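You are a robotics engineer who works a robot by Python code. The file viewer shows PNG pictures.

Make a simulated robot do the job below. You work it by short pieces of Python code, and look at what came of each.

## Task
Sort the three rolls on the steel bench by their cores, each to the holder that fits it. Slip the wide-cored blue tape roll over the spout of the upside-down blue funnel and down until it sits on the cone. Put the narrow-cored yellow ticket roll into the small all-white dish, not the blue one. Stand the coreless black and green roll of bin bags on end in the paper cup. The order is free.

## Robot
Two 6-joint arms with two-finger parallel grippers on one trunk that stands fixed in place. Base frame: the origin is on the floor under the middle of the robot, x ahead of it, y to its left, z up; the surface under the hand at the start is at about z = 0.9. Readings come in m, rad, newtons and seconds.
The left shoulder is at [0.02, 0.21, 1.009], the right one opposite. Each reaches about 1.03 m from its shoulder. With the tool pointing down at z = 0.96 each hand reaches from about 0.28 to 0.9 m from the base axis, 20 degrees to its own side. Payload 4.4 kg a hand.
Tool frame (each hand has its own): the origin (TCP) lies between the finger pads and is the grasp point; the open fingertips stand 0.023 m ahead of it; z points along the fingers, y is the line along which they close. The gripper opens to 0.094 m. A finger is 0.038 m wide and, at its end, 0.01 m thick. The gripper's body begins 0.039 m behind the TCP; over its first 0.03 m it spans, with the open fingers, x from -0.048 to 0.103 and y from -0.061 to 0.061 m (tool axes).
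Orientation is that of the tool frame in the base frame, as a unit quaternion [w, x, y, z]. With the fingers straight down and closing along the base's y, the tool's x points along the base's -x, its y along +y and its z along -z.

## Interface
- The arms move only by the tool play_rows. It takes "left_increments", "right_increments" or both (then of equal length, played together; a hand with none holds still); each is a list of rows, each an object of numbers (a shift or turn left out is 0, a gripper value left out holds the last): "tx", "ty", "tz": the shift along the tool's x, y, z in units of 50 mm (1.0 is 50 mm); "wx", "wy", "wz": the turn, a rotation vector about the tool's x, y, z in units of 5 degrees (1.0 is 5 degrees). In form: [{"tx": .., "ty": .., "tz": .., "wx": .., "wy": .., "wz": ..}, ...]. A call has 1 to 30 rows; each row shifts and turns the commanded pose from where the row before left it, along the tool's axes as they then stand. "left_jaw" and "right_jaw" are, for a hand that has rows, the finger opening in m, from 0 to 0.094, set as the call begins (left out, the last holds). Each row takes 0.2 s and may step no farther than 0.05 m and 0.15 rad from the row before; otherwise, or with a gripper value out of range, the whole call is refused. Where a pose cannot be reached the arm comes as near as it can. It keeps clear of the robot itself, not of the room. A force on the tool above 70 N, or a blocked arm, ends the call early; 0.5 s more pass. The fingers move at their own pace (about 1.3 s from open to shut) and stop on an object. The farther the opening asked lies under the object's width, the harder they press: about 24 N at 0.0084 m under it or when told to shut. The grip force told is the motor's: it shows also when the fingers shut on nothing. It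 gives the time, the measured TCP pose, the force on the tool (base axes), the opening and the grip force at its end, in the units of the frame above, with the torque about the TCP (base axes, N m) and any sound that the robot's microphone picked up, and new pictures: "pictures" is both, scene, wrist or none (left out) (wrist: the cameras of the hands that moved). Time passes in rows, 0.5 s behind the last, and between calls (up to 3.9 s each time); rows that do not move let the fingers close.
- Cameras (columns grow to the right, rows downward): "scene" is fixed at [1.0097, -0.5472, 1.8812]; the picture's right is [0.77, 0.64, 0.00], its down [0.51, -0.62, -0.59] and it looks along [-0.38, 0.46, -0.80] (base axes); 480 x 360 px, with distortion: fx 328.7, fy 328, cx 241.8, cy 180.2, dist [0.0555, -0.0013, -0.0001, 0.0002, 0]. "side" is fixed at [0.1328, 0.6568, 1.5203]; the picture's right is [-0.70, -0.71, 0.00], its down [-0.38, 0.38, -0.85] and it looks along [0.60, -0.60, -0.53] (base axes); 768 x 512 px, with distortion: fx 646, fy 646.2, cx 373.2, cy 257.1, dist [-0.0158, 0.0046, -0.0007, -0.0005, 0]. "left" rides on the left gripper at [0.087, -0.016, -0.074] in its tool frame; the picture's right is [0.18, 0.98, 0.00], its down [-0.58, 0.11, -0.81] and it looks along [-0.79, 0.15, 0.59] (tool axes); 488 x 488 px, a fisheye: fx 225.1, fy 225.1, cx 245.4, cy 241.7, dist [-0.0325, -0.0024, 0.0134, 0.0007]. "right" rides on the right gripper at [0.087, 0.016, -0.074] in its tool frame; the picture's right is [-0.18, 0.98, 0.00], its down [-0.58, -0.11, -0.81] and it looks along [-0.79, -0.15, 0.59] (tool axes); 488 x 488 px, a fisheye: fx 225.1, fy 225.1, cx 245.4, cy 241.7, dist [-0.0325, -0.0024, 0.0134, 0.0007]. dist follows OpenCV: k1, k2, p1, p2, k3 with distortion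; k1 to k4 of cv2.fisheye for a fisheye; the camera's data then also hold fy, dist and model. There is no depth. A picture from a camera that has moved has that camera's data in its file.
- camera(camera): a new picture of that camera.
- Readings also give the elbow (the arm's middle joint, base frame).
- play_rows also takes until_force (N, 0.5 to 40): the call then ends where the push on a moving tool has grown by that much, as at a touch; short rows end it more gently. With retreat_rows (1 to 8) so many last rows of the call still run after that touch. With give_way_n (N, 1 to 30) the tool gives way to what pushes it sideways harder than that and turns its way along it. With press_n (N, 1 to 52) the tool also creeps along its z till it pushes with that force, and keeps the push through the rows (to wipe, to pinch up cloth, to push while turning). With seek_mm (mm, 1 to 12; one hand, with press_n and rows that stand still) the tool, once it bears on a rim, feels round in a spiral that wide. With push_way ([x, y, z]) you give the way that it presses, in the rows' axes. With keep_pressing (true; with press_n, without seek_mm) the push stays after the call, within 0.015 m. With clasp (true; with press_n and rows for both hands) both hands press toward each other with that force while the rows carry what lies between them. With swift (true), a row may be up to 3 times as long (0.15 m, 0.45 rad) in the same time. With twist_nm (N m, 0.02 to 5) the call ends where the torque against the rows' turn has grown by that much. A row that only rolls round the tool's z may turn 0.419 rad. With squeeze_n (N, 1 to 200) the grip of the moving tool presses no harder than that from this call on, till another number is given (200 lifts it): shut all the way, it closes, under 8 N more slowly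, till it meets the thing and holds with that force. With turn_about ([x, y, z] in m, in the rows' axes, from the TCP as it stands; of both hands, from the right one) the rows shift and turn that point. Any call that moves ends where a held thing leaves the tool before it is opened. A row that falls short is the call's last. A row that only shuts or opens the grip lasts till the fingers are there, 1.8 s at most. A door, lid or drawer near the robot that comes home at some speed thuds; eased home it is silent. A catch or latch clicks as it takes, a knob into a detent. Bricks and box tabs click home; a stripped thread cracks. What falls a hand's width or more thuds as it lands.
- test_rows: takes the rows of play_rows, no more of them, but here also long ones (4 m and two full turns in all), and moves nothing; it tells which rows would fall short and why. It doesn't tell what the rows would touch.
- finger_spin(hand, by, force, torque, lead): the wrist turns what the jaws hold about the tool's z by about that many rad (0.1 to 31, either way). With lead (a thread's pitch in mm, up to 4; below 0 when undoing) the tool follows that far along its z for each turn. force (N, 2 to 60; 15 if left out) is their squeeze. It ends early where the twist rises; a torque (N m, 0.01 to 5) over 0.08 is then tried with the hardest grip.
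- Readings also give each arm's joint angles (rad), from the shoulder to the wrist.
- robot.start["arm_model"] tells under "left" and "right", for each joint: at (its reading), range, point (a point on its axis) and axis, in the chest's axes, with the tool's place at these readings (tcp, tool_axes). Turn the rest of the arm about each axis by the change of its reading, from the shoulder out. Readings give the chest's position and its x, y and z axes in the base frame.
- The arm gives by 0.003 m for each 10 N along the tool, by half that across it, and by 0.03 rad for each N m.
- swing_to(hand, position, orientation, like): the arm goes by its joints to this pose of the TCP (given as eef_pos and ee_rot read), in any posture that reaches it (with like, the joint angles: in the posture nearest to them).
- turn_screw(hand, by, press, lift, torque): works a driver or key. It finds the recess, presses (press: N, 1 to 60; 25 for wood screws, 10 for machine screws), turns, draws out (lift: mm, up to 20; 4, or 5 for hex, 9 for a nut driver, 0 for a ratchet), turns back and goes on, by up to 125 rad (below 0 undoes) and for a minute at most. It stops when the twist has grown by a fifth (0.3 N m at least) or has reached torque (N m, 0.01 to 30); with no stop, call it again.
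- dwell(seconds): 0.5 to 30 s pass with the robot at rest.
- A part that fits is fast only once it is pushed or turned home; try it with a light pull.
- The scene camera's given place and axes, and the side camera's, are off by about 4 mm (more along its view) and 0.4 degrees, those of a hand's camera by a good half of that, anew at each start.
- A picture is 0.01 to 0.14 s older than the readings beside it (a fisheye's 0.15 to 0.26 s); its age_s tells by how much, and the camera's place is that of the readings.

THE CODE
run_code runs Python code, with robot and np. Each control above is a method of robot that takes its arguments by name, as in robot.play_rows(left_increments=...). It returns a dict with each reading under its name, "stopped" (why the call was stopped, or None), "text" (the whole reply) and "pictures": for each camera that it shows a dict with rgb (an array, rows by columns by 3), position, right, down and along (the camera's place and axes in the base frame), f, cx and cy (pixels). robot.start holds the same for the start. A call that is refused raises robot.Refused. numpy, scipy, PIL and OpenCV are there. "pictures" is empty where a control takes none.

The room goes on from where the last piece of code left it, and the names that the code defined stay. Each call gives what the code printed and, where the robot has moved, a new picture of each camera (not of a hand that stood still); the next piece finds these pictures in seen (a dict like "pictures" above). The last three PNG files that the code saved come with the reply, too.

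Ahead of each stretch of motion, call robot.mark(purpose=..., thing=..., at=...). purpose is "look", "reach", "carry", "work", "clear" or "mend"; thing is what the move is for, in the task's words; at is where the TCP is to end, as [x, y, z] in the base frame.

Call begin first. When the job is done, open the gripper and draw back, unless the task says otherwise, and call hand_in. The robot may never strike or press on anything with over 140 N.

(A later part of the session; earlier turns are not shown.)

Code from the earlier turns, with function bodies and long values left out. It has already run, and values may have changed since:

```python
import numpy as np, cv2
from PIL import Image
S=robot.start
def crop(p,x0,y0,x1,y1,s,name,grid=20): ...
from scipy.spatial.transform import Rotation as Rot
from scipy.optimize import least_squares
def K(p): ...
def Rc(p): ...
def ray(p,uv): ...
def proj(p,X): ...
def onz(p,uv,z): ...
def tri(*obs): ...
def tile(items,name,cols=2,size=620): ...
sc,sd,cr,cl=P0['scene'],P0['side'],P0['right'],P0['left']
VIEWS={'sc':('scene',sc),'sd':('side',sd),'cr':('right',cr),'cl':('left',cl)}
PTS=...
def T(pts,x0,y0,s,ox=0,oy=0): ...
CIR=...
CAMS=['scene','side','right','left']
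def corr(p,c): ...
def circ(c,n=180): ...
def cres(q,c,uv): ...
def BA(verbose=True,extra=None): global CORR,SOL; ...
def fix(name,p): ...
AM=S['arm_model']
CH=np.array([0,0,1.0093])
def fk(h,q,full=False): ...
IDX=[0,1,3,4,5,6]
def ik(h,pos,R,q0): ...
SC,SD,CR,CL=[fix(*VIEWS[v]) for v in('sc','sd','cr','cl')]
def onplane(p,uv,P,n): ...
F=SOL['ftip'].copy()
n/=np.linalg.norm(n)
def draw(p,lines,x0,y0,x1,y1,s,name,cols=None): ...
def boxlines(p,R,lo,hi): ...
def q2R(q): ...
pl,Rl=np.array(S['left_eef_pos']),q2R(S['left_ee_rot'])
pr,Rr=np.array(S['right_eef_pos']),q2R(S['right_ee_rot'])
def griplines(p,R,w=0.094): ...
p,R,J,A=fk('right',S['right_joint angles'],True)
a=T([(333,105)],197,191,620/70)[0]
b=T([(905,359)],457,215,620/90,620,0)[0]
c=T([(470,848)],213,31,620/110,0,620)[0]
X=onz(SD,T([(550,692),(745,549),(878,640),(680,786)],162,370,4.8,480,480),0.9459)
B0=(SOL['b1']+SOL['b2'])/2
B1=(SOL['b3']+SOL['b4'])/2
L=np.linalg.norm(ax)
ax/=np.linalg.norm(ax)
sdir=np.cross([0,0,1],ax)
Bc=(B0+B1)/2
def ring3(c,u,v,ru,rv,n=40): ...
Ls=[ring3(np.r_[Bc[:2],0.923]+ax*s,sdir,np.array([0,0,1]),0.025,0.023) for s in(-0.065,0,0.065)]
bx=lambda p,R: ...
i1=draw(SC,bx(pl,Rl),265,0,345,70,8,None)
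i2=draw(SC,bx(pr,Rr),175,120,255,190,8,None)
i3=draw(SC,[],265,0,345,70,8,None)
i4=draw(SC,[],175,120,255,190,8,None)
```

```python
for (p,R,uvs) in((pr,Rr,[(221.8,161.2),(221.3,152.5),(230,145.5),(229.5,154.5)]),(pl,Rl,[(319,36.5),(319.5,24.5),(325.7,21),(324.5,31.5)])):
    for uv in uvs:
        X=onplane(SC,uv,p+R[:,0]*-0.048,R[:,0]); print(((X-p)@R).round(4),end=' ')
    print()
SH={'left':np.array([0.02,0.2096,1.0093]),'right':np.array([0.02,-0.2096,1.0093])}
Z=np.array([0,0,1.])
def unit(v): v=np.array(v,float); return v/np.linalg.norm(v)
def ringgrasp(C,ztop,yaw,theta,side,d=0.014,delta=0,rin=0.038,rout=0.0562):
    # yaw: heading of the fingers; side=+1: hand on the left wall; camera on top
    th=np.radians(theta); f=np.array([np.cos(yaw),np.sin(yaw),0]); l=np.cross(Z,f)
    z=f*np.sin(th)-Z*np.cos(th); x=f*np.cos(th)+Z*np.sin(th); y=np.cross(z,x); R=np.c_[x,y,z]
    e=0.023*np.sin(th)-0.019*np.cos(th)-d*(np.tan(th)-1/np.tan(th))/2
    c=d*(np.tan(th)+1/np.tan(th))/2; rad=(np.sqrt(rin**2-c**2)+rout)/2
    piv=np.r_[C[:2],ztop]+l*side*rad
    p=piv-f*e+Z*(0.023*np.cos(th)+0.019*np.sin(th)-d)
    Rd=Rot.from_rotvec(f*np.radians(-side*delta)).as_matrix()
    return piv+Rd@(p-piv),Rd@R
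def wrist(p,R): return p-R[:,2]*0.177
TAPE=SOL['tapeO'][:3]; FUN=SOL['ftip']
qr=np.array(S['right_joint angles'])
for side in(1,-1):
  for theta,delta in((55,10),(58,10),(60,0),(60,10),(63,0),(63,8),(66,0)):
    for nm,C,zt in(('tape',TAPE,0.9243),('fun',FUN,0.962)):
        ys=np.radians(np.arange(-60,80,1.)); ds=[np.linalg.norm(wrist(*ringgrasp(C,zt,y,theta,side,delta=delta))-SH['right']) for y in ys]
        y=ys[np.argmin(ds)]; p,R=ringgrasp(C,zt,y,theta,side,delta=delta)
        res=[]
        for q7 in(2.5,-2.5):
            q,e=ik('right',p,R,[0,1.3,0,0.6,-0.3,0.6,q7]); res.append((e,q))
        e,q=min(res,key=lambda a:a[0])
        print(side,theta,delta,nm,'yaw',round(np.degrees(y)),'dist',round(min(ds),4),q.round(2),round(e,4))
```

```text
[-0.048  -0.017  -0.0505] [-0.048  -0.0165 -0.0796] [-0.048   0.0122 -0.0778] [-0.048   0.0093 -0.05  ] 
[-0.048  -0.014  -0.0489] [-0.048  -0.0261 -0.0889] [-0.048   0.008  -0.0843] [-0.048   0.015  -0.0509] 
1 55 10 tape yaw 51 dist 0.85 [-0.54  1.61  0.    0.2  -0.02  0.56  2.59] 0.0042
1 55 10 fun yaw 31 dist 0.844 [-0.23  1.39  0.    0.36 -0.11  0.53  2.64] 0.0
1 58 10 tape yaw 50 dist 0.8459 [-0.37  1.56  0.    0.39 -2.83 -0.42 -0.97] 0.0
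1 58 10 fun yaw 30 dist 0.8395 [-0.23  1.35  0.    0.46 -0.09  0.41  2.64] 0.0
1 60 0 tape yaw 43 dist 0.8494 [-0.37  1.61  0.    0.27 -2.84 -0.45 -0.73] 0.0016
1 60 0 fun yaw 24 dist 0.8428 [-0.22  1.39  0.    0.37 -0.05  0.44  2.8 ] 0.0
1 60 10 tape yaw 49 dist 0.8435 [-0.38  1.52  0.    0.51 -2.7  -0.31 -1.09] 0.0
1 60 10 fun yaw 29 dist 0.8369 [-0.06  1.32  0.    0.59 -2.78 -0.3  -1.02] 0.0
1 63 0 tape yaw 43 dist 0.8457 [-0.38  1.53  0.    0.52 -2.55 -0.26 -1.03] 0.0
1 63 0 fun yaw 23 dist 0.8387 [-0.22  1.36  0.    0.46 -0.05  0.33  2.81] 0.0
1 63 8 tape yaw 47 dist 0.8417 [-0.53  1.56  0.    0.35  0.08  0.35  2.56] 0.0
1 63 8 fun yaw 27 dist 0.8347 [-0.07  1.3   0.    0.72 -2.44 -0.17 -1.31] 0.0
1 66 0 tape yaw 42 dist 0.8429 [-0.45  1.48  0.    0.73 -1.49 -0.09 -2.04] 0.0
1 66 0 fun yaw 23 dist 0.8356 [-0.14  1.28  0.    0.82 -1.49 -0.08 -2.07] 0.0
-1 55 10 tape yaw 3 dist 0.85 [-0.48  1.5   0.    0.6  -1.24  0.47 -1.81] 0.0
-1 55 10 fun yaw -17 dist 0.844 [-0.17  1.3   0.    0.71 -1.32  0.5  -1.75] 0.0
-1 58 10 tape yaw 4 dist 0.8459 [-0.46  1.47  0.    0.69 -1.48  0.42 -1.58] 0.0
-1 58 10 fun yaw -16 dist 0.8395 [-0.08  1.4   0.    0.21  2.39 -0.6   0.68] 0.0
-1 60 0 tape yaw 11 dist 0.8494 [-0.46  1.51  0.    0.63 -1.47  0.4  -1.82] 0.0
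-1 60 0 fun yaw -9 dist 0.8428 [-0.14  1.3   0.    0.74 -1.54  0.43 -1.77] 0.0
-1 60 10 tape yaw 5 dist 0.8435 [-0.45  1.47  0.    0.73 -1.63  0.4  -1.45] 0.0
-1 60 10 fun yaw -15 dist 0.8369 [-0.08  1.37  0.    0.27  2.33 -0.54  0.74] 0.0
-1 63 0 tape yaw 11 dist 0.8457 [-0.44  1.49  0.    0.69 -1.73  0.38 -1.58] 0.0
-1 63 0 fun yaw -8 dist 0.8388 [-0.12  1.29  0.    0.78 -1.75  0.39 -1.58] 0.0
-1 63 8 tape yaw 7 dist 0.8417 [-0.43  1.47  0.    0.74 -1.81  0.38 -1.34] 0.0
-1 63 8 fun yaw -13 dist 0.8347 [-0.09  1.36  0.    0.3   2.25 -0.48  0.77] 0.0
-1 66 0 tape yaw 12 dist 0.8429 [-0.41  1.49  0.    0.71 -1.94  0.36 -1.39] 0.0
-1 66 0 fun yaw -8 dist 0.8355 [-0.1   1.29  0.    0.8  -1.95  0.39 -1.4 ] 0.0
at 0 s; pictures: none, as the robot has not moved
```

```python
def w5(J,A):
    a=A[4]/np.linalg.norm(A[4]); b=A[5]/np.linalg.norm(A[5])
    s=np.linalg.lstsq(np.c_[a,-b],J[5]-J[4],rcond=None)[0]; return J[4]+a*s[0]
for h,k in(('left','left_joint angles'),('right','right_joint angles')):
    p,R,J,A=fk(h,S[k],True); print(h,J[4].round(3),w5(J,A).round(3),J[5].round(3),np.linalg.norm(w5(J,A)-J[5]))
def seg(a,b,r,n=8): return [np.r_[a+(b-a)*t,r] for t in np.linspace(0,1,n)]
def boxpts(lo,hi,n=(3,3,3)): return np.array([[x,y,z] for x in np.linspace(lo[0],hi[0],n[0]) for y in np.linspace(lo[1],hi[1],n[1]) for z in np.linspace(lo[2],hi[2],n[2])])
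def handpts(h,w,fingers=True):
    cy=0.016 if h=='right' else -0.016
    P=[boxpts((-.027,-.047,-.092),(.027,.047,-.039),(4,7,4)),boxpts((-.048,-.017,-.088),(-.027,.017,-.049)),boxpts((.072,cy-.02,-.105),(.115,cy+.02,-.058))]
    if fingers:
        for s in(1,-1): P+=[boxpts((-.019,s*w/2,-.039),(.019,s*(w/2+.014),0.0),(5,2,5)),boxpts((-.019,s*w/2,0),(.019,s*(w/2+.010),0.023),(7,2,5))]
    return np.vstack(P)
def spheres(h,q,w=0.094,fingers=True):
    p,R,J,A=fk(h,q,True); W=w5(J,A); u=unit(J[5]-W)
    s=seg(J[1],J[3],0.05)+seg(J[3],J[4],0.06,4)+seg(J[4],W,0.033,12)+seg(W,J[5]+u*0.01,0.045,5)+seg(J[5],p-R[:,2]*0.11,0.04,5)
    H=handpts(h,w,fingers)@R.T+p
    return np.array(s),np.c_[H,np.zeros(len(H))]
def sd_cyl(P,c,r,z0,z1):
    a=np.hypot(P[:,0]-c[0],P[:,1]-c[1])-r; b=np.maximum(z0-P[:,2],P[:,2]-z1)
    return np.hypot(np.maximum(a,0),np.maximum(b,0))+np.minimum(np.maximum(a,b),0)-P[:,3]
def sd_box(P,c,yaw,half):
    d=np.abs((P[:,:3]-c)@Rot.from_euler('z',yaw).as_matrix())-half
    return np.linalg.norm(np.maximum(d,0),axis=1)+np.minimum(d.max(1),0)-P[:,3]
def boxfit(b):
    c=np.mean([SOL[b+'T'+k] for k in('mm','mp','pm','pp')],0); v=SOL[b+'Tmp']+SOL[b+'Tpp']-SOL[b+'Tmm']-SOL[b+'Tpm']; u=SOL[b+'Tpm']+SOL[b+'Tpp']-SOL[b+'Tmm']-SOL[b+'Tmp']
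    return np.r_[c[:2],(c[2]+0.9)/2],np.arctan2(v[1],v[0])-np.pi/2,np.array([np.linalg.norm(u)/4,np.linalg.norm(v)/4,(c[2]-0.9)/2])
CUR=boxfit('c'); STK=boxfit('s'); print(CUR,STK)
OBS={'table':lambda P:np.where(P[:,0]>0.52-0.21*P[:,1]-P[:,3],P[:,2]-0.9-P[:,3],1),
'curry':lambda P:sd_box(P,*CUR),'stock':lambda P:sd_box(P,*STK),
'stamp':lambda P:sd_cyl(P,(0.9045,-0.1118),0.016,0.9,0.977),
'bluedish':lambda P:sd_cyl(P,(0.605,0.098),0.046,0.9,0.947),
'dish':lambda P:sd_cyl(P,SOL['dish'],0.045,0.9,0.946),
'ticket':lambda P:sd_cyl(P,SOL['tick'],0.0345,0.9,0.9585),
'cup':lambda P:sd_cyl(P,SOL['cup'],0.046,0.9,1.013),
'spout':lambda P:sd_cyl(P,FUN,0.008,0.9,1.025)}
def clear(h,q,w=0.094,skip=(),fingers=True):
    P=np.vstack(spheres(h,q,w,fingers)); return {k:round(float(f(P).min()),3) for k,f in OBS.items() if k not in skip}
for side,seed in((-1,[0,1.4,0,0.7,-1.5,0.4,-1.6]),(-1,[0,1.4,0,0.6,1.0,0.6,2.0]),(1,[0,1.4,0,0.6,-0.3,0.5,2.6])):
  for theta,delta in((50,0),(55,0),(58,0),(60,0),(63,0),(55,8)):
    for nm,C,zt in(('tape',TAPE,0.9243),('fun',FUN,0.962)):
        best=None; y0=(27 if nm=='tape' else 7)+17*side
        for y in np.radians(np.arange(y0-24,y0+25,6.)):
            p,R=ringgrasp(C,zt,y,theta,side,delta=delta); q,e=ik('right',p,R,seed)
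            sc_=(e>2e-4,e if e>2e-4 else -q[3])
            if best is None or sc_<best[0]: best=(sc_,y,q,e)
        _,y,q,e=best; p,R,J,A=fk('right',q,True)
        c=clear('right',q,0.04,fingers=False)
        print(side,theta,delta,nm,'yaw',round(np.degrees(y)),q.round(2),round(e,4),'W5z',w5(J,A)[2].round(3),{k:v for k,v in c.items() if v<0.03})
```

```text
left [0.297 0.302 1.478] [0.54  0.235 1.485] [0.559 0.303 1.485] 0.0706390282417365
right [ 0.37  -0.228  1.448] [ 0.602 -0.132  1.44 ] [ 0.629 -0.197  1.441] 0.07058879327300271
(array([0.785896  , 0.20971329, 0.99930217]), np.float64(0.21244427200285476), array([0.03942739, 0.07428882, 0.09930217])) (array([0.94176728, 0.43797031, 0.99923205]), np.float64(0.2130503864411517), array([0.03950226, 0.07461333, 0.09923205]))
-1 50 0 tape yaw 4 [-0.52  1.59  0.    0.38 -1.    0.66 -2.21] 0.011 W5z 1.005 {'curry': -0.077}
-1 50 0 fun yaw -16 [-0.21  1.44  0.    0.37 -1.    0.72 -2.24] 0.0064 W5z 1.046 {'stamp': 0.006, 'spout': 0.013}
-1 55 0 tape yaw 10 [-0.5   1.59  0.    0.38 -1.03  0.54 -2.25] 0.0026 W5z 0.995 {'table': 0.027, 'curry': -0.077}
-1 55 0 fun yaw -10 [-0.18  1.36  0.    0.56 -1.15  0.54 -2.14] 0.0 W5z 1.03 {'stamp': 0.001, 'spout': 0.011}
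-1 58 0 tape yaw 10 [-0.48  1.53  0.    0.55 -1.29  0.46 -1.98] 0.0 W5z 0.978 {'table': 0.024, 'curry': -0.079}
-1 58 0 fun yaw -10 [-0.16  1.32  0.    0.69 -1.4   0.47 -1.9 ] 0.0 W5z 1.013 {'stamp': 0.002, 'spout': 0.013}
-1 60 0 tape yaw 10 [-0.46  1.51  0.    0.63 -1.48  0.42 -1.8 ] 0.0 W5z 0.967 {'table': 0.021, 'curry': -0.077}
-1 60 0 fun yaw -10 [-0.15  1.31  0.    0.74 -1.55  0.45 -1.75] 0.0 W5z 1.004 {'stamp': 0.001, 'spout': 0.015}
-1 63 0 tape yaw 10 [-0.44  1.49  0.    0.69 -1.72  0.4  -1.57] 0.0 W5z 0.955 {'table': 0.01, 'curry': -0.074, 'bluedish': 0.02}
-1 63 0 fun yaw -10 [-0.13  1.29  0.    0.78 -1.75  0.43 -1.56] 0.0 W5z 0.993 {'stamp': -0.004, 'spout': 0.016}
-1 55 8 tape yaw 4 [-0.49  1.52  0.    0.55 -1.19  0.49 -1.9 ] 0.0 W5z 0.988 {'table': 0.025, 'curry': -0.079}
-1 55 8 fun yaw -16 [-0.17  1.31  0.    0.68 -1.29  0.51 -1.82] 0.0 W5z 1.024 {'stamp': -0.003, 'spout': 0.013}
-1 50 0 tape yaw 10 [-0.38  1.6   0.    0.09  2.57 -0.69  0.33] 0.021 W5z 1.063 {'curry': -0.075}
-1 50 0 fun yaw -28 [-0.14  1.46  0.    0.05  2.25 -0.91  0.74] 0.0221 W5z 1.12 {'stamp': -0.01, 'spout': 0.027}
-1 55 0 tape yaw 10 [-0.39  1.61  0.    0.08  2.52 -0.63  0.37] 0.0134 W5z 1.057 {'table': 0.025, 'curry': -0.075}
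-1 55 0 fun yaw -22 [-0.13  1.47  0.    0.05  2.26 -0.81  0.67] 0.0117 W5z 1.11 {'stamp': -0.003, 'spout': 0.022}
-1 58 0 tape yaw 10 [-0.39  1.62  0.    0.08  2.48 -0.59  0.41] 0.0094 W5z 1.053 {'table': 0.022, 'curry': -0.074}
-1 58 0 fun yaw -16 [-0.11  1.47  0.    0.06  2.32 -0.71  0.56] 0.005 W5z 1.1 {'stamp': -0.006, 'spout': 0.018}
-1 60 0 tape yaw 10 [-0.39  1.63  0.    0.07  2.45 -0.56  0.43] 0.007 W5z 1.05 {'table': 0.02, 'curry': -0.074}
-1 60 0 fun yaw -16 [-0.11  1.48  0.    0.05  2.29 -0.69  0.59] 0.0026 W5z 1.098 {'stamp': -0.005, 'spout': 0.017}
-1 63 0 tape yaw 10 [-0.39  1.63  0.    0.06  2.4  -0.52  0.47] 0.0038 W5z 1.046 {'table': 0.017, 'curry': -0.074}
-1 63 0 fun yaw -10 [-0.09  1.41  0.    0.21  2.29 -0.53  0.57] 0.0 W5z 1.09 {'stamp': -0.004, 'spout': 0.016}
-1 55 8 tape yaw 4 [-0.39  1.61  0.    0.08  2.5  -0.64  0.56] 0.0086 W5z 1.059 {'table': 0.024, 'curry': -0.075}
-1 55 8 fun yaw -16 [-0.08  1.46  0.    0.08  2.48 -0.7   0.55] 0.0034 W5z 1.097 {'stamp': -0.004, 'spout': 0.016}
1 50 0 tape yaw 44 [-0.55  1.6   0.    0.22 -0.1   0.62  2.88] 0.0177 W5z 1.061 {'curry': -0.078}
1 50 0 fun yaw 24 [-0.24  1.44  0.    0.23 -0.16  0.66  2.9 ] 0.0124 W5z 1.098 {'stamp': 0.008, 'spout': 0.019}
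1 55 0 tape yaw 44 [-0.54  1.61  0.    0.21 -0.04  0.55  2.82] 0.0103 W5z 1.055 {'table': 0.026, 'curry': -0.076}
1 55 0 fun yaw 24 [-0.23  1.45  0.    0.22 -0.11  0.6   2.86] 0.0045 W5z 1.093 {'stamp': 0.01, 'spout': 0.016}
1 58 0 tape yaw 38 [-0.55  1.63  0.    0.21 -0.18  0.47  3.  ] 0.0062 W5z 1.038 {'table': 0.023, 'curry': -0.076}
1 58 0 fun yaw 24 [-0.23  1.46  0.    0.21 -0.07  0.56  2.82] 0.0003 W5z 1.089 {'stamp': 0.005, 'spout': 0.014}
1 60 0 tape yaw 38 [-0.55  1.64  0.    0.21 -0.18  0.44  3.  ] 0.0034 W5z 1.034 {'table': 0.021, 'curry': -0.076}
1 60 0 fun yaw 24 [-0.22  1.39  0.    0.37 -0.05  0.44  2.8 ] 0.0 W5z 1.085 {'stamp': 0.001, 'spout': 0.015}
1 63 0 tape yaw 38 [-0.55  1.62  0.    0.26 -0.17  0.36  3.  ] 0.0 W5z 1.027 {'table': 0.017, 'curry': -0.075}
1 63 0 fun yaw 24 [-0.22  1.37  0.    0.44  0.01  0.35  2.75] 0.0 W5z 1.08 {'stamp': -0.001, 'spout': 0.016}
1 55 8 tape yaw 44 [-0.56  1.61  0.    0.25 -0.21  0.5   2.87] 0.005 W5z 1.044 {'table': 0.025, 'curry': -0.078}
1 55 8 fun yaw 24 [-0.25  1.41  0.    0.35 -0.3   0.5   2.92] 0.0 W5z 1.08 {'stamp': 0.013, 'spout': 0.013}
at 0 s; pictures: none, as the robot has not moved
```

```python
from scipy.interpolate import CubicSpline, PchipInterpolator
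from scipy.spatial.transform import Slerp
OBS['stamp']=lambda P:np.minimum(np.linalg.norm(P[:,:3]-[0.9045,-0.1118,0.9616],axis=1)-0.0155-P[:,3],sd_cyl(P,(0.9045,-0.1118),0.035,0.9,0.92))
LAST=dict(S); CMD={h:(np.array(S[h+'_eef_pos']),q2R(S[h+'_ee_rot'])) for h in('left','right')}
def meas(h): return np.array(LAST[h+'_eef_pos']),q2R(LAST[h+'_ee_rot'])
def bez(ctrl,u):
    P=np.array(ctrl,float)[None].repeat(len(u),0)
    while P.shape[1]>1: P=P[:,:-1]*(1-u)[:,None,None]+P[:,1:]*u[:,None,None]
    return P[:,0]
def smooth(u,a,b): t=np.clip((u-a)/(b-a),0,1); return t*t*(3-2*t)
def timed(P,Rs,v=0.04,w=0.12,acc=0.012,vend=0.004,v0=0.0):
    # dense poses -> poses one row apart, easing in and out
    dp=np.linalg.norm(np.diff(P,axis=0),axis=1); dr=(Rs[:-1].inv()*Rs[1:]).magnitude()
    s=np.r_[0,np.cumsum(np.maximum(np.maximum(dp,dr*v/w),1e-9))]; Ltot=s[-1]
    vel=np.minimum(v,np.minimum(np.sqrt(2*acc*s+max(v0,0.004)**2),np.sqrt(acc*(Ltot-s)+vend**2)))
    t=np.r_[0,np.cumsum(np.diff(s)/((vel[1:]+vel[:-1])/2))]; n=max(1,int(np.ceil(t[-1])))
    idx=np.interp(np.linspace(0,t[-1],n+1)[1:],t,np.arange(len(t)))
    Pi=np.c_[[np.interp(idx,np.arange(len(t)),P[:,k]) for k in range(3)]].T
    return list(zip(Pi,Slerp(np.arange(len(t)),Rs)(idx).as_matrix()))
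def path(start,ctrl,R1,ra=0,rb=1,Rmid=None,**kw):
    u=np.linspace(0,1,400); P=bez([start[0]]+list(ctrl),u); f=smooth(u,ra,rb) if (ra,rb)!=(0,1) else u
    Rl_=[start[1]]+(Rmid or [])+[R1]
    return timed(P,Slerp(np.linspace(0,1,len(Rl_)),Rot.from_matrix(Rl_))(f),**kw)
def rows(start,poses):
    p,R=start; out=[]
    for p2,R2 in poses:
        t=R.T@(p2-p)/0.05; w=np.degrees(Rot.from_matrix(R.T@R2).as_rotvec())/5
        out.append(dict(zip(('tx','ty','tz','wx','wy','wz'),[round(float(a),5) for a in np.r_[t,w]]))); p,R=p2,R2
    return out
def check(h,poses,w=0.094,q=None,skip=(),every=False,fingers=True):
    q=np.array(LAST[h+'_joint angles'] if q is None else q); worst={}; dq=0; em=0; emin=9
    for i,(p,R) in enumerate(poses):
        q2,e=ik(h,p,R,q); dq=max(dq,np.abs(q2-q).max()); q=q2; em=max(em,e); emin=min(emin,q[3])
        c=clear(h,q,w,skip,fingers)
        for k,v in c.items():
            if v<worst.get(k,(9,))[0]: worst[k]=(v,i)
        if every: print(i,p.round(3),q.round(2),round(e,4),{k:v for k,v in c.items() if v<0.03})
    print(h,len(poses),'rows; ikerr',round(em,4),'max dq',round(dq,2),'min elbow',round(emin,2),'end q',q.round(2),{k:v for k,v in worst.items() if v[0]<0.05}); return q
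def report(h):
    p,R=meas(h); print(h,'t',LAST['t'],'pos',p.round(4),'err mm',((p-CMD[h][0])*1000).round(1),'deg',np.degrees(Rot.from_matrix(R@CMD[h][1].T).as_rotvec()).round(2),'F',LAST[h+'_ft_force'],'T',LAST[h+'_torque'],'grip',LAST[h+'_grip_width'],LAST[h+'_grip_force'],'q',LAST[h+'_joint angles'],'stopped',LAST['stopped'])
def go(h,poses,jaw=None,show=False,**kw):
    global LAST
    assert len(poses)<=30,len(poses)
    a={h+'_increments':rows(CMD[h],poses)}
    if jaw is not None: a[h+'_jaw']=jaw
    r=robot.play_rows(**a,**kw); LAST={**LAST,**r}
    CMD[h]=poses[-1] if not r['stopped'] else meas(h)
    report(h)
    if show or r['stopped'] or 'sound' in r['text'] or 'short' in r['text']: print(r['text'])
    return r
def grip(h,w,n=1,**kw): return go(h,[CMD[h]]*n,jaw=w,**kw)
def test(h,poses,start=None):
    r=robot.test_rows(**{h+'_increments':rows(start or CMD[h],poses)}); print(r['text'] if isinstance(r,dict) else r)
# cup floor
Cc=SOL['cup'].copy(); n=Cc[:3]-SD['position']; n[2]=0; n=unit(n)
for uv in T([(597,400),(782,410),(598,180),(850,205)],516,140,6,480,0):
    X=onplane(SD,uv,Cc[:3],n); print('cup side',np.hypot(*(X-Cc[:3])[:2]).round(4),X[2].round(4))
for z in(0.9,0.905,0.91,0.915):
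    X=onz(SC,T([(290,222),(225,258),(198,310),(345,240)],156,264,480/56),z); print(z,np.hypot(*(X[:,:2]-Cc[:2]).T).round(4))
beta=np.radians(40); SG=0.047
zt=-np.cos(beta)*Z-np.sin(beta)*ax; xt=-ax*np.cos(beta)+Z*np.sin(beta); RB=np.c_[xt,np.cross(zt,xt),zt]
PB=np.r_[Bc[:2],0.9355]+ax*SG
p1=path(CMD['right'],[np.array([0.68,-0.2,1.12]),PB+[0.005,-0.005,0.09],PB],RB,0,0.85)
q1=check('right',p1,0.075); test('right',p1)
def standR(head):
    Rup=Rot.from_rotvec(np.cross(ax,Z)*np.pi/2).as_matrix()
    return Rot.from_euler('z',head-np.arctan2(ax[1],ax[0])).as_matrix()@Rup@RB
for head in(-48,-30,-15):
    RC=standR(np.radians(head)); PC=np.r_[Cc[:2],1.175]
    p2=path((PB,RB),[PB+[0,0,0.16],np.r_[0.69,-0.33,1.24],PC],RC,0.08,0.85)
    q2=check('right',p2,0.05,q1); check('right',path((PC,RC),[np.r_[Cc[:2],1.047]],RC),0.05,q2)
```

```text
cup side 0.0298 0.8984
cup side 0.0309 0.9043
cup side 0.0403 0.9791
cup side 0.0405 0.9814
0.9 [0.0321 0.0296 0.0291 0.0319]
0.905 [0.0305 0.0279 0.028  0.0311]
0.91 [0.0288 0.0262 0.0271 0.0303]
0.915 [0.0272 0.0245 0.0262 0.0296]
right 16 rows; ikerr 0.0 max dq 0.06 min elbow 1.12 end q [-0.03  0.93  0.    1.17  0.2   1.49  0.88] {'table': (0.006, 15)}
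every row is in reach
right 21 rows; ikerr 0.0 max dq 0.16 min elbow 1.13 end q [ 0.01  0.42  0.    1.73 -1.49  0.85  1.73] {'table': (0.015, 0)}
right 8 rows; ikerr 0.0 max dq 0.08 min elbow 1.75 end q [ 0.12  0.53  0.    1.88 -1.82  0.79  2.1 ] {'cup': (0.005, 7)}
right 21 rows; ikerr 0.0 max dq 0.19 min elbow 1.13 end q [ 0.07  0.36  0.    1.8  -1.56  0.56  1.55] {'table': (0.015, 0)}
right 8 rows; ikerr 0.0 max dq 0.11 min elbow 1.81 end q [ 0.21  0.48  0.    1.92 -2.1   0.52  2.07] {'cup': (0.005, 7)}
right 21 rows; ikerr 0.0 max dq 0.21 min elbow 1.13 end q [ 0.12  0.33  0.    1.81 -1.47  0.32  1.27] {'table': (0.015, 0)}
right 8 rows; ikerr 0.0 max dq 0.22 min elbow 1.82 end q [ 0.3   0.46  0.    1.89 -2.44  0.26  2.16] {'cup': (0.005, 7)}
at 0 s; pictures: scene, side
```

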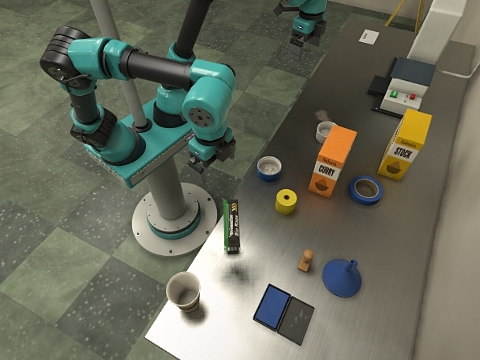

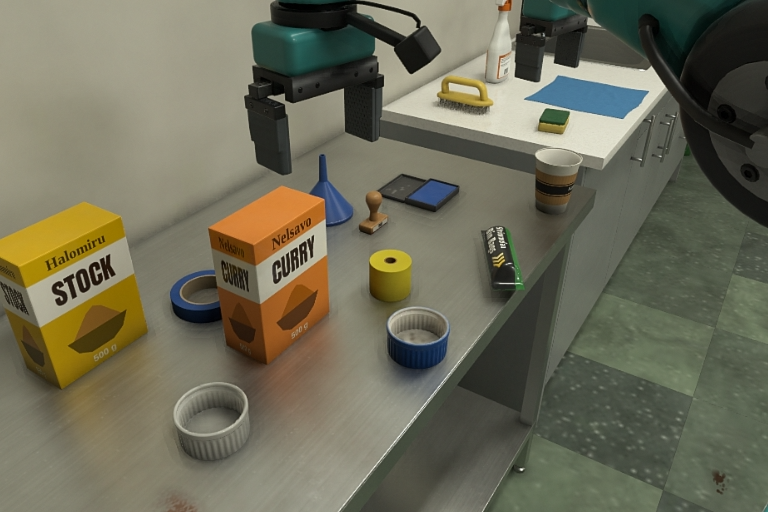

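```python
RD=np.diag([-1.,1,-1])
PT=np.r_[SOL['tick'][:2],0.9663]
p1=path(CMD['left'],[np.array([0.66,0.09,1.25]),PT+[0,0,0.14],PT],RD,v=0.045)
q1=check('left',p1,0.094)
A_=np.vstack(spheres('right',LAST['right_joint angles'])); q=np.array(LAST['left_joint angles']); m=9
for p,R in p1:
    q,e=ik('left',p,R,q); B_=np.vstack(spheres('left',q)); m=min(m,(np.linalg.norm(A_[:,None,:3]-B_[None,:,:3],axis=2)-A_[:,None,3]-B_[None,:,3]).min())
print('arm-arm',m)
assert m>0.03
robot.mark(purpose='reach',thing='yellow ticket roll',at=PT.tolist())
r=go('left',p1,show=True)
```

```text
left 17 rows; ikerr 0.0 max dq 0.07 min elbow 1.16 end q [-0.39  0.98  0.    1.22 -0.36  1.11  0.58] {'table': (0.043, 16), 'curry': (0.04, 10), 'ticket': (0.012, 15)}
arm-arm 0.0705662965401145
left t 3.8 pos [0.7363 0.0168 0.9663] err mm [-1.4 -0.5  0. ] deg [ 0.   -0.11  0.  ] F [0.3, 0.7, 0.0] T [-0.03, 0.0, 0.0] grip 0.0941 0.1 q [-0.394, 0.977, 0.0, 1.229, -0.363, 1.101, 0.586] stopped None
t: 3.8
left_eef_pos: [0.7363, 0.0168, 0.9663]
left_ee_rot: [0.001, 0.0, 1.0, 0.0]
left_ft_force: [0.3, 0.7, 0.0]
left_torque: [-0.03, 0.0, 0.0]
left_grip_width: 0.0941
left_grip_force: 0.1
left_joint angles: [-0.394, 0.977, 0.0, 1.229, -0.363, 1.101, 0.586]
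left_elbow: [0.4002, 0.1395, 1.2765]
right_eef_pos: [0.6288, -0.1967, 1.2639]
right_ee_rot: [0.0, 0.001, 1.0, 0.0]
right_ft_force: [-0.5, -0.3, -1.2]
right_torque: [0.01, 0.02, 0.0]
right_grip_width: 0.0942
right_grip_force: 0.0
right_joint angles: [-0.363, 0.476, 0.0, 1.255, -0.326, 1.541, 0.394]
right_elbow: [0.253, -0.2616, 1.4109]
left joints allow a turn about the tool's z of: [3.491, -2.269]
chest position: [-0.0001, 0.0001, 1.0093]
chest axes: [[1.0, 0.0, 0.0], [0.0, 1.0, 0.0], [0.0, 0.0, 1.0]]
at 4 s; pictures: scene, left, side
```

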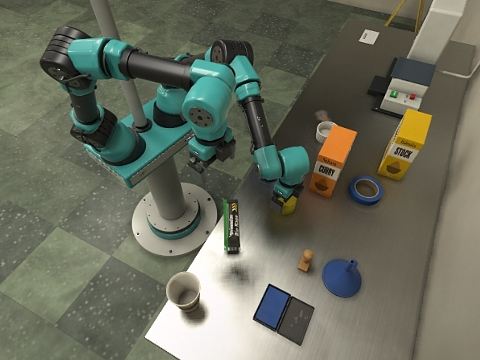

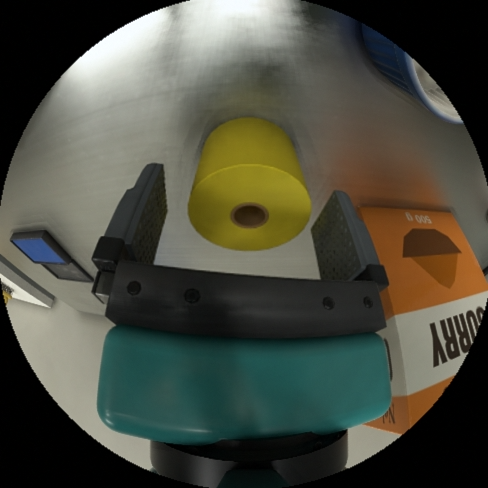

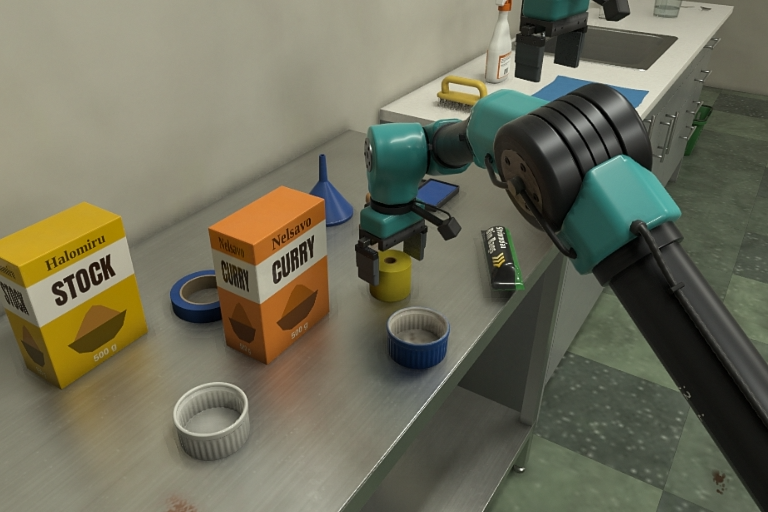

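```python
L1=seen['left']; print(L1['position'])
p,R=meas('left'); c=SOL['tickT']
Ls=[circ(c),circ([c[0],c[1],0.8997,c[3]]),SOL['tick']]+griplines(p,R)[:2]
draw(fix('left',L1),Ls,90,90,400,300,4,'a.png')
draw(fix('side',seen['side']),Ls,340,190,470,320,7,'b.png');
```

```text
[0.6507 0.0011 1.0417]
at 4 s; pictures: a.png, b.png
```

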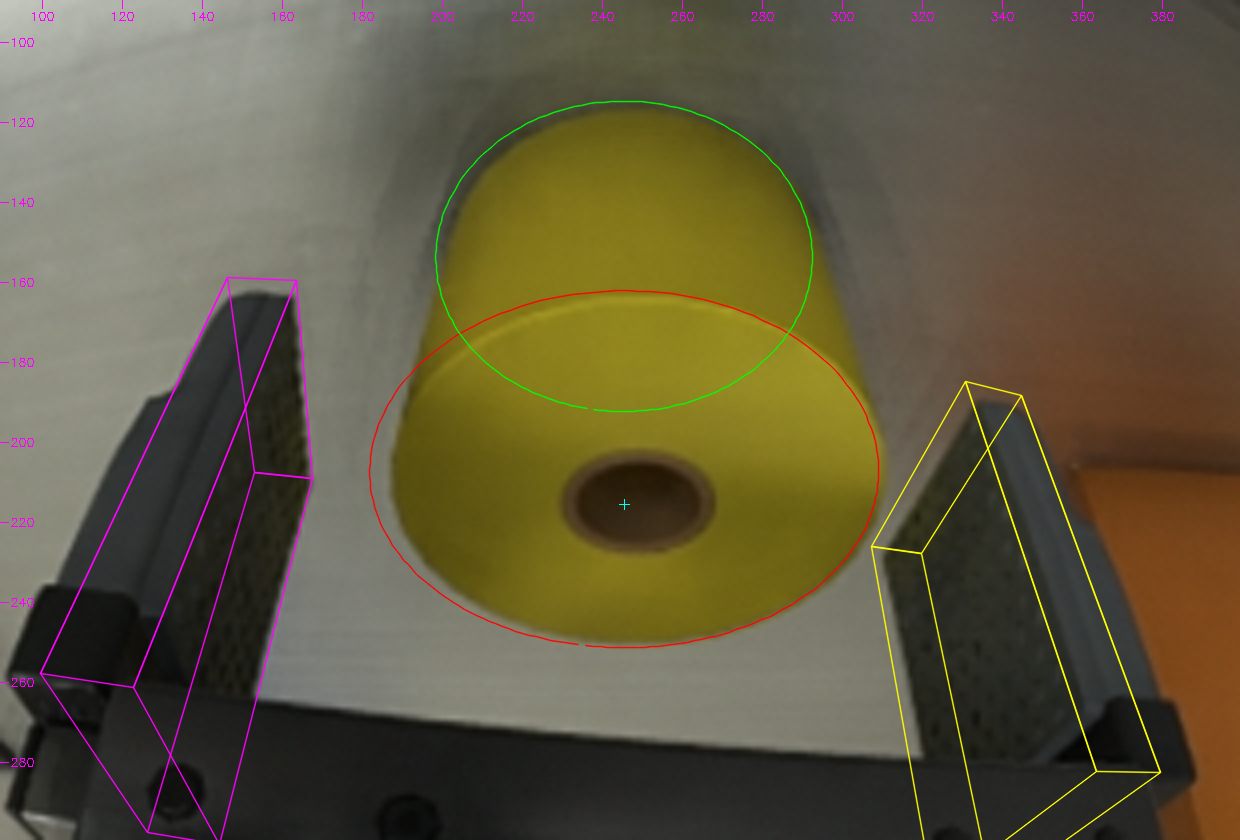

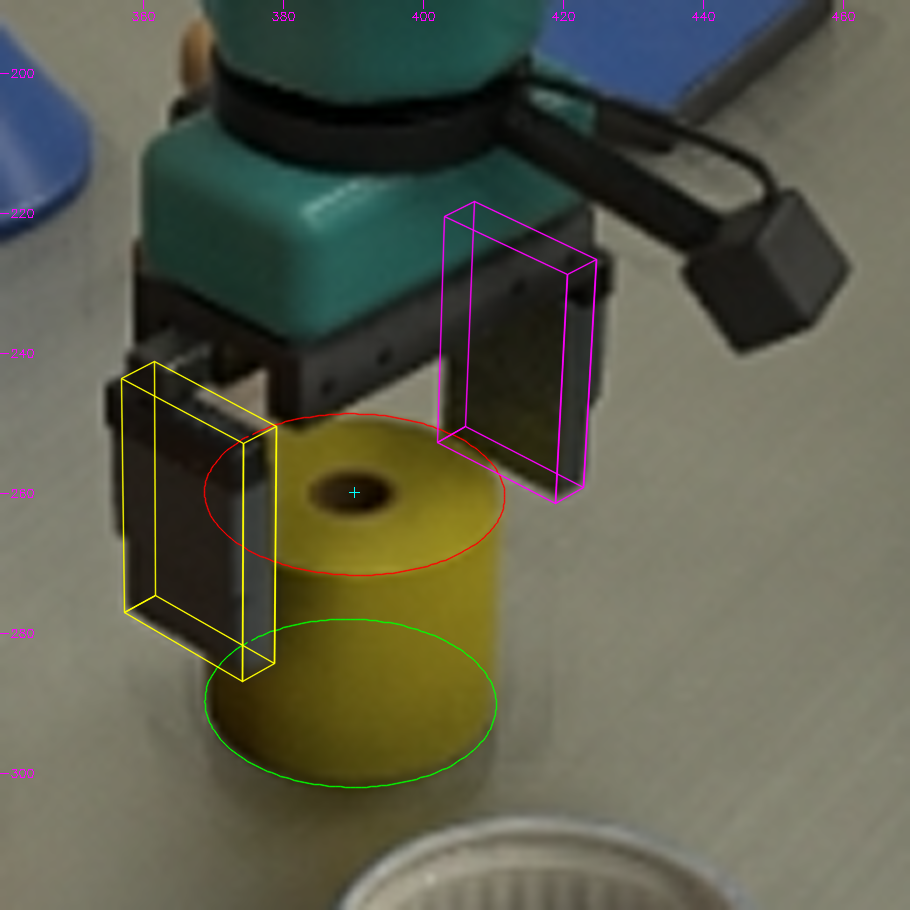

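```python
PD=np.r_[SOL['dish'][:2],1.03]
p2=path(CMD['left'],[PT+[-0.01,0,0.15],np.array([0.57,0.1,1.08]),np.array([0.6,0.36,1.08]),PD+[0,0,0.05],PD],RD,v=0.04)
check('left',p2,0.068,skip=('ticket',))
for k in('curry','bluedish','dish'):
    print(k,min(OBS[k](np.c_[np.vstack([circ([*p[:2],p[2]-0.0666,0.034],24),circ([*p[:2],p[2]-0.008,0.034],24)]),np.zeros(48)]).min() for p,R in p2).round(3))
grip('left',0.052)
if 0.06<LAST['left_grip_width']<0.071 and LAST['left_grip_force']>10:
    robot.mark(purpose='carry',thing='yellow ticket roll',at=[*SOL['dish'][:2],0.974])
    go('left',p2)
```

```text
left 17 rows; ikerr 0.0 max dq 0.1 min elbow 1.21 end q [ 0.07  0.6   0.    1.45 -0.39  1.1   0.12] {}
curry 0.068
bluedish 0.047
dish 0.017
left t 4.5 pos [0.7367 0.0172 0.9679] err mm [-1.  -0.1  1.6] deg [ 0.   -0.11  0.  ] F [-0.6, -0.4, 0.0] T [-0.01, -0.01, 0.05] grip 0.0674 24.3 q [-0.394, 0.977, 0.0, 1.227, -0.363, 1.101, 0.586] stopped None
left t 8.3 pos [0.6721 0.3973 1.0306] err mm [-0.8 -0.   0.6] deg [ 0.   -0.11  0.  ] F [-0.1, 0.6, -1.0] T [0.01, 0.0, -0.03] grip 0.0672 24.0 q [0.066, 0.599, 0.0, 1.456, -0.394, 1.096, 0.117] stopped None
at 8 s; pictures: scene, left, side
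```

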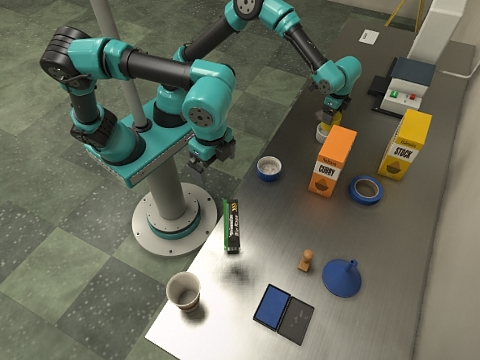

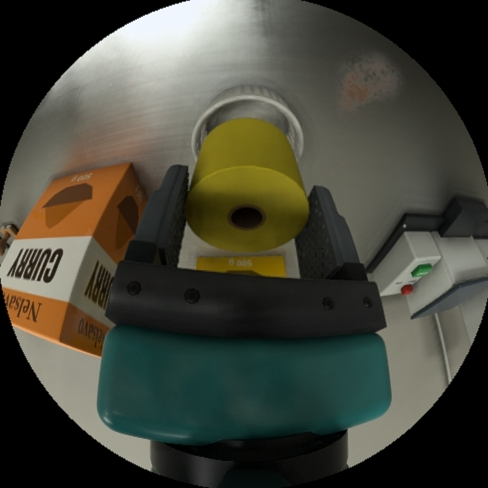

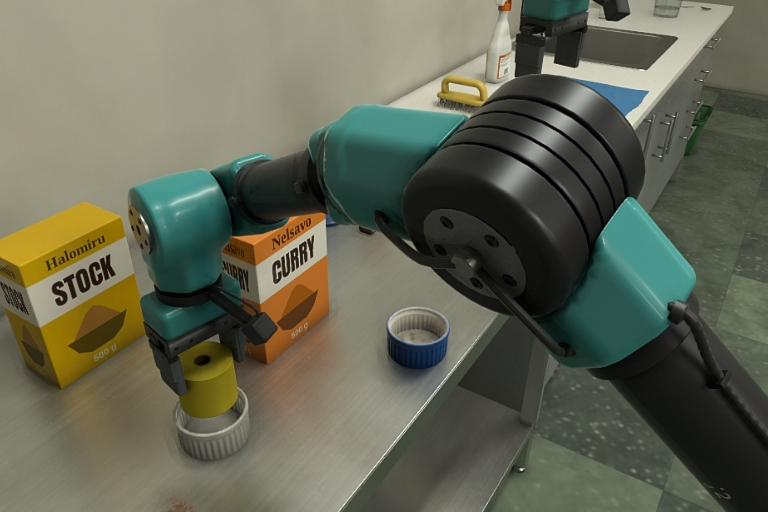

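```python
L2=seen['left']; SD2=seen['side']; p,R=meas('left'); d=SOL['dish']
Ls=[circ(d),circ([*d[:3],0.0407]),circ([*p[:2],p[2]-0.009,0.0337]),circ([*p[:2],p[2]-0.0675,0.0337]),p-[0,0,0.009]]
draw(fix('left',L2),Ls,160,70,340,260,5,'a.png')
draw(fix('side',SD2),Ls,150,330,280,470,7,'b.png');
pd=path(CMD['left'],[np.r_[d[:2],0.972]],RD); check('left',pd,0.068,skip=('ticket',))
```

```text
left 5 rows; ikerr 0.0 max dq 0.04 min elbow 1.46 end q [ 0.1   0.65  0.    1.52 -0.42  0.98  0.14] {'table': (0.049, 4), 'dish': (0.003, 4)}
at 8 s; pictures: a.png, b.png
```

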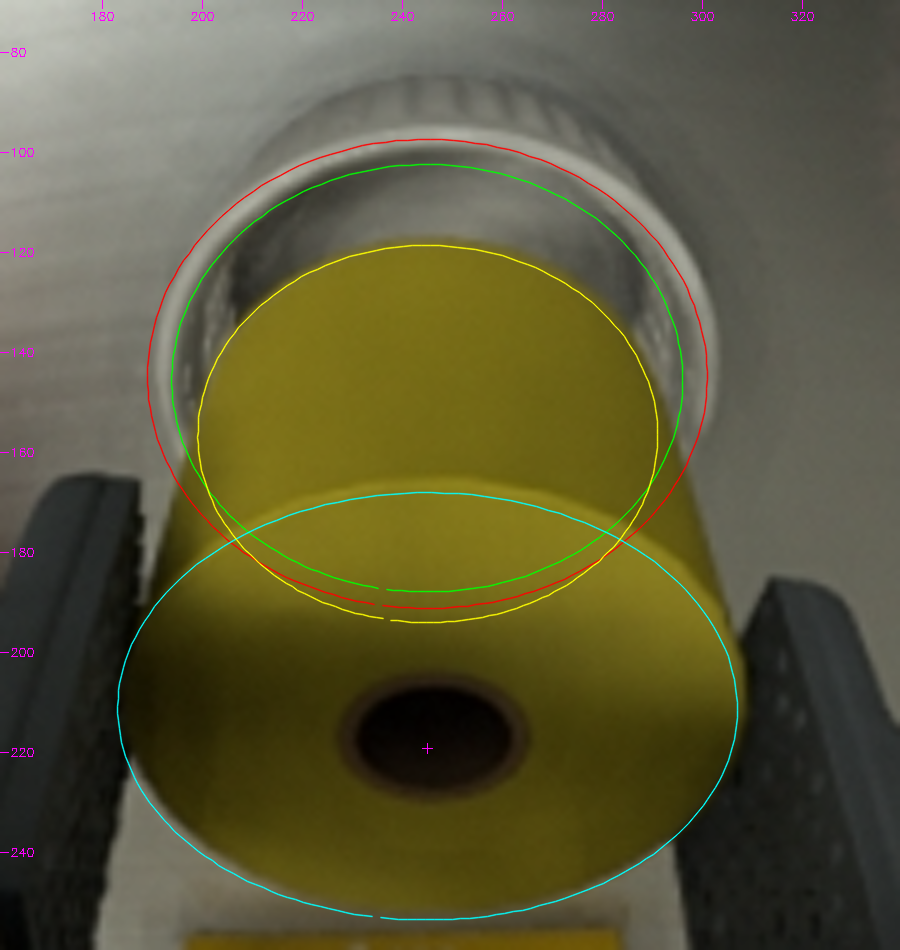

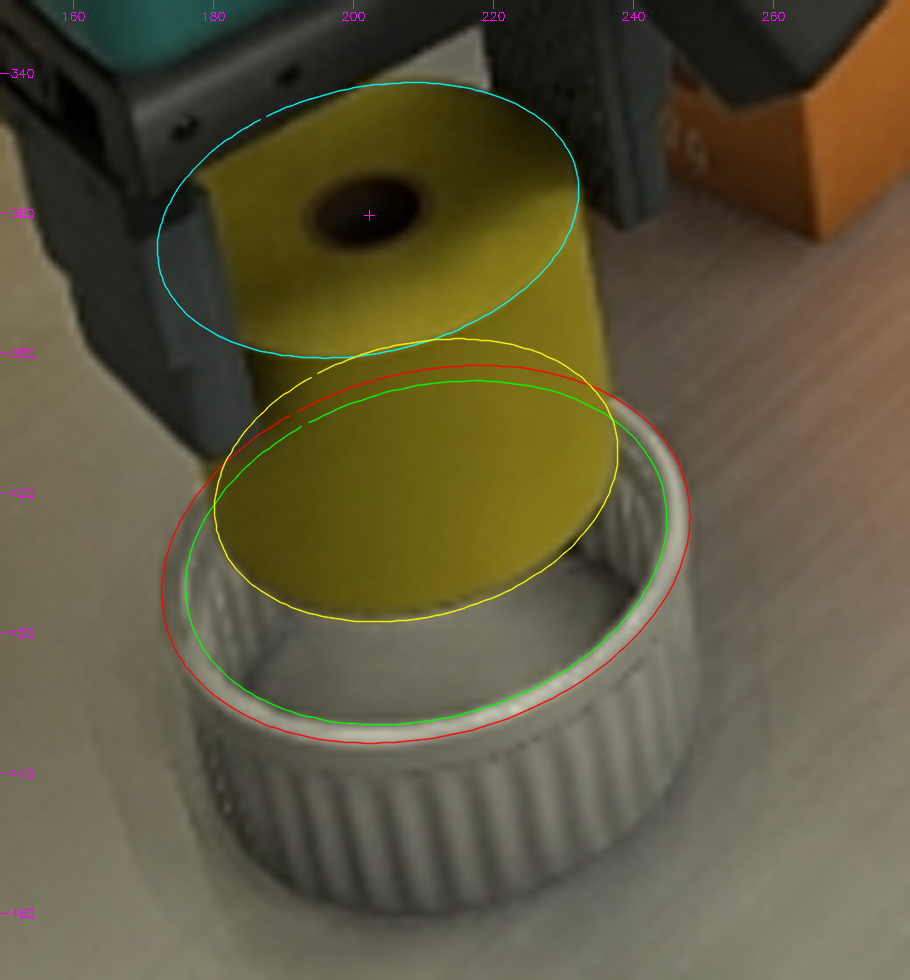

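```python
tgt=np.r_[d[0]-0.0003,d[1]+0.0003,0.970]
pd=path(CMD['left'],[tgt],RD,v=0.008,vend=0.003)
r=go('left',pd,until_force=4)
```

```text
left t 11.4 pos [0.6717 0.3997 0.9748] err mm [0. 0. 0.] deg [0. 0. 0.] F [-0.1, -0.9, 0.0] T [0.04, -0.02, 0.02] grip 0.0672 23.9 q [0.096, 0.646, 0.0, 1.518, -0.421, 0.983, 0.14] stopped stopped in row 8 (left hand): the force on the tool changed by as much as was asked; the commanded pose now lies on the row's line, as far along as the tool got
t: 11.4
left_eef_pos: [0.6717, 0.3997, 0.9748]
left_ee_rot: [0.001, 0.0, 1.0, 0.0]
left_ft_force: [-0.1, -0.9, 0.0]
left_torque: [0.04, -0.02, 0.02]
left_grip_width: 0.0672
left_grip_force: 23.9
left_joint angles: [0.096, 0.646, 0.0, 1.518, -0.421, 0.983, 0.14]
left_elbow: [0.3334, 0.36, 1.3252]
right_eef_pos: [0.6288, -0.1966, 1.2639]
right_ee_rot: [0.0, 0.001, 1.0, 0.0]
right_ft_force: [-0.4, -0.2, 0.3]
right_torque: [0.0, 0.0, -0.02]
right_grip_width: 0.0942
right_grip_force: 0.1
right_joint angles: [-0.363, 0.476, 0.0, 1.255, -0.326, 1.541, 0.394]
right_elbow: [0.253, -0.2616, 1.4109]
left joints allow a turn about the tool's z of: [3.142, -2.793]
chest position: [-0.0001, 0.0001, 1.0093]
chest axes: [[1.0, 0.0, 0.0], [0.0, 1.0, 0.0], [0.0, 0.0, 1.0]]
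stopped in row 8 (left hand): the force on the tool changed by as much as was asked; the commanded pose now lies on the row's line, as far along as the tool got
at 11 s; pictures: scene, left, side
```

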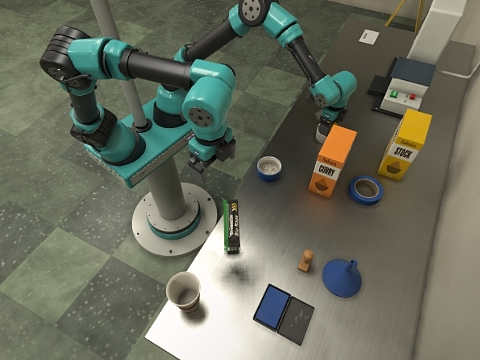

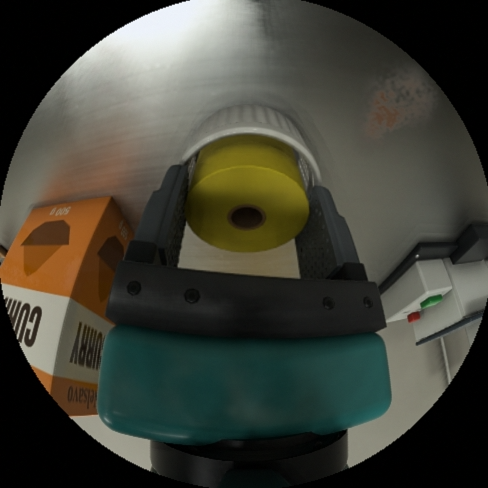

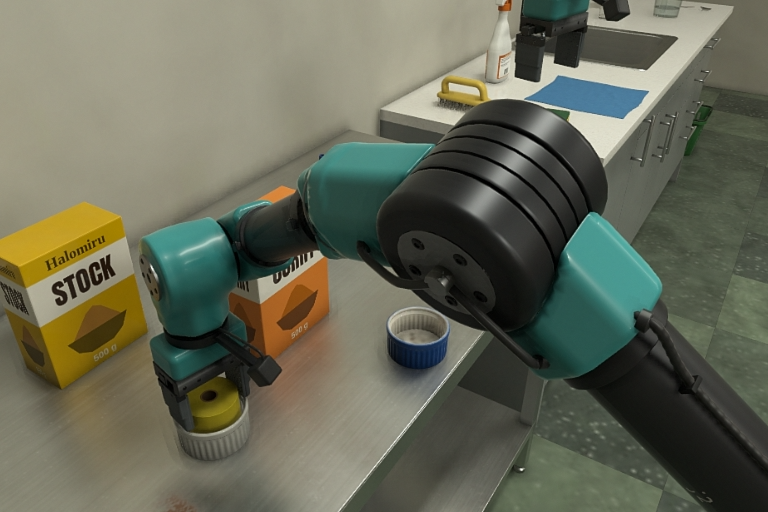

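```python
L3=seen['left']
Rb=Rot.from_euler('z',CUR[1]).as_matrix(); bl=boxlines(CUR[0],Rb,-CUR[2],CUR[2])
def dense(L,n=12): return np.vstack([np.linspace(a,b,n) for a,b in zip(L[:-1],L[1:])])
i1=draw(fix('left',L1),[dense(bl)],318,180,488,440,3.5,None); i2=draw(fix('left',L2),[dense(bl)],0,130,170,390,3.5,None)
Image.fromarray(np.hstack([i1,i2])).save('a.png')
# is there any rim grip with the box in place?
import itertools,time
t0=time.time()
for h in('left','right'):
    best=(-9,)
    for yaw,theta,side,flip in itertools.product(range(-90,91,20),(8,25,45,60),(1,-1),(0,1)):
        p,R=ringgrasp(TAPE,0.9243,np.radians(yaw),theta,side,d=0.008 if theta<10 else 0.014)
        if flip: R=R@np.diag([-1.,-1,1])
        if np.linalg.norm(wrist(p,R)-SH[h])>0.87: continue
        H=handpts(h,0.04)@R.T+p; H=np.c_[H,np.zeros(len(H))]
        if min(OBS[k](H).min() for k in('curry','stock'))<0 or H[:,2].min()<0.902: continue
        for q7 in(-2,0,2):
            q,e=ik(h,p,R,[0,1.3,0,0.7,-0.5,0.9,q7])
            if e<1e-3:
                c=clear(h,q,0.04); m=min(c['curry'],c['stock'])
                if m>best[0]: best=(m,yaw,theta,side,flip,q.round(2))
                break
    print(h,best,round(time.time()-t0))
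```

```text
left (0.003, -30, 45, 1, 0, array([ 0.22,  1.16,  0.  ,  0.71, -2.78, -0.67, -1.09])) 2
right (-9,) 3
at 11 s; pictures: a.png
```

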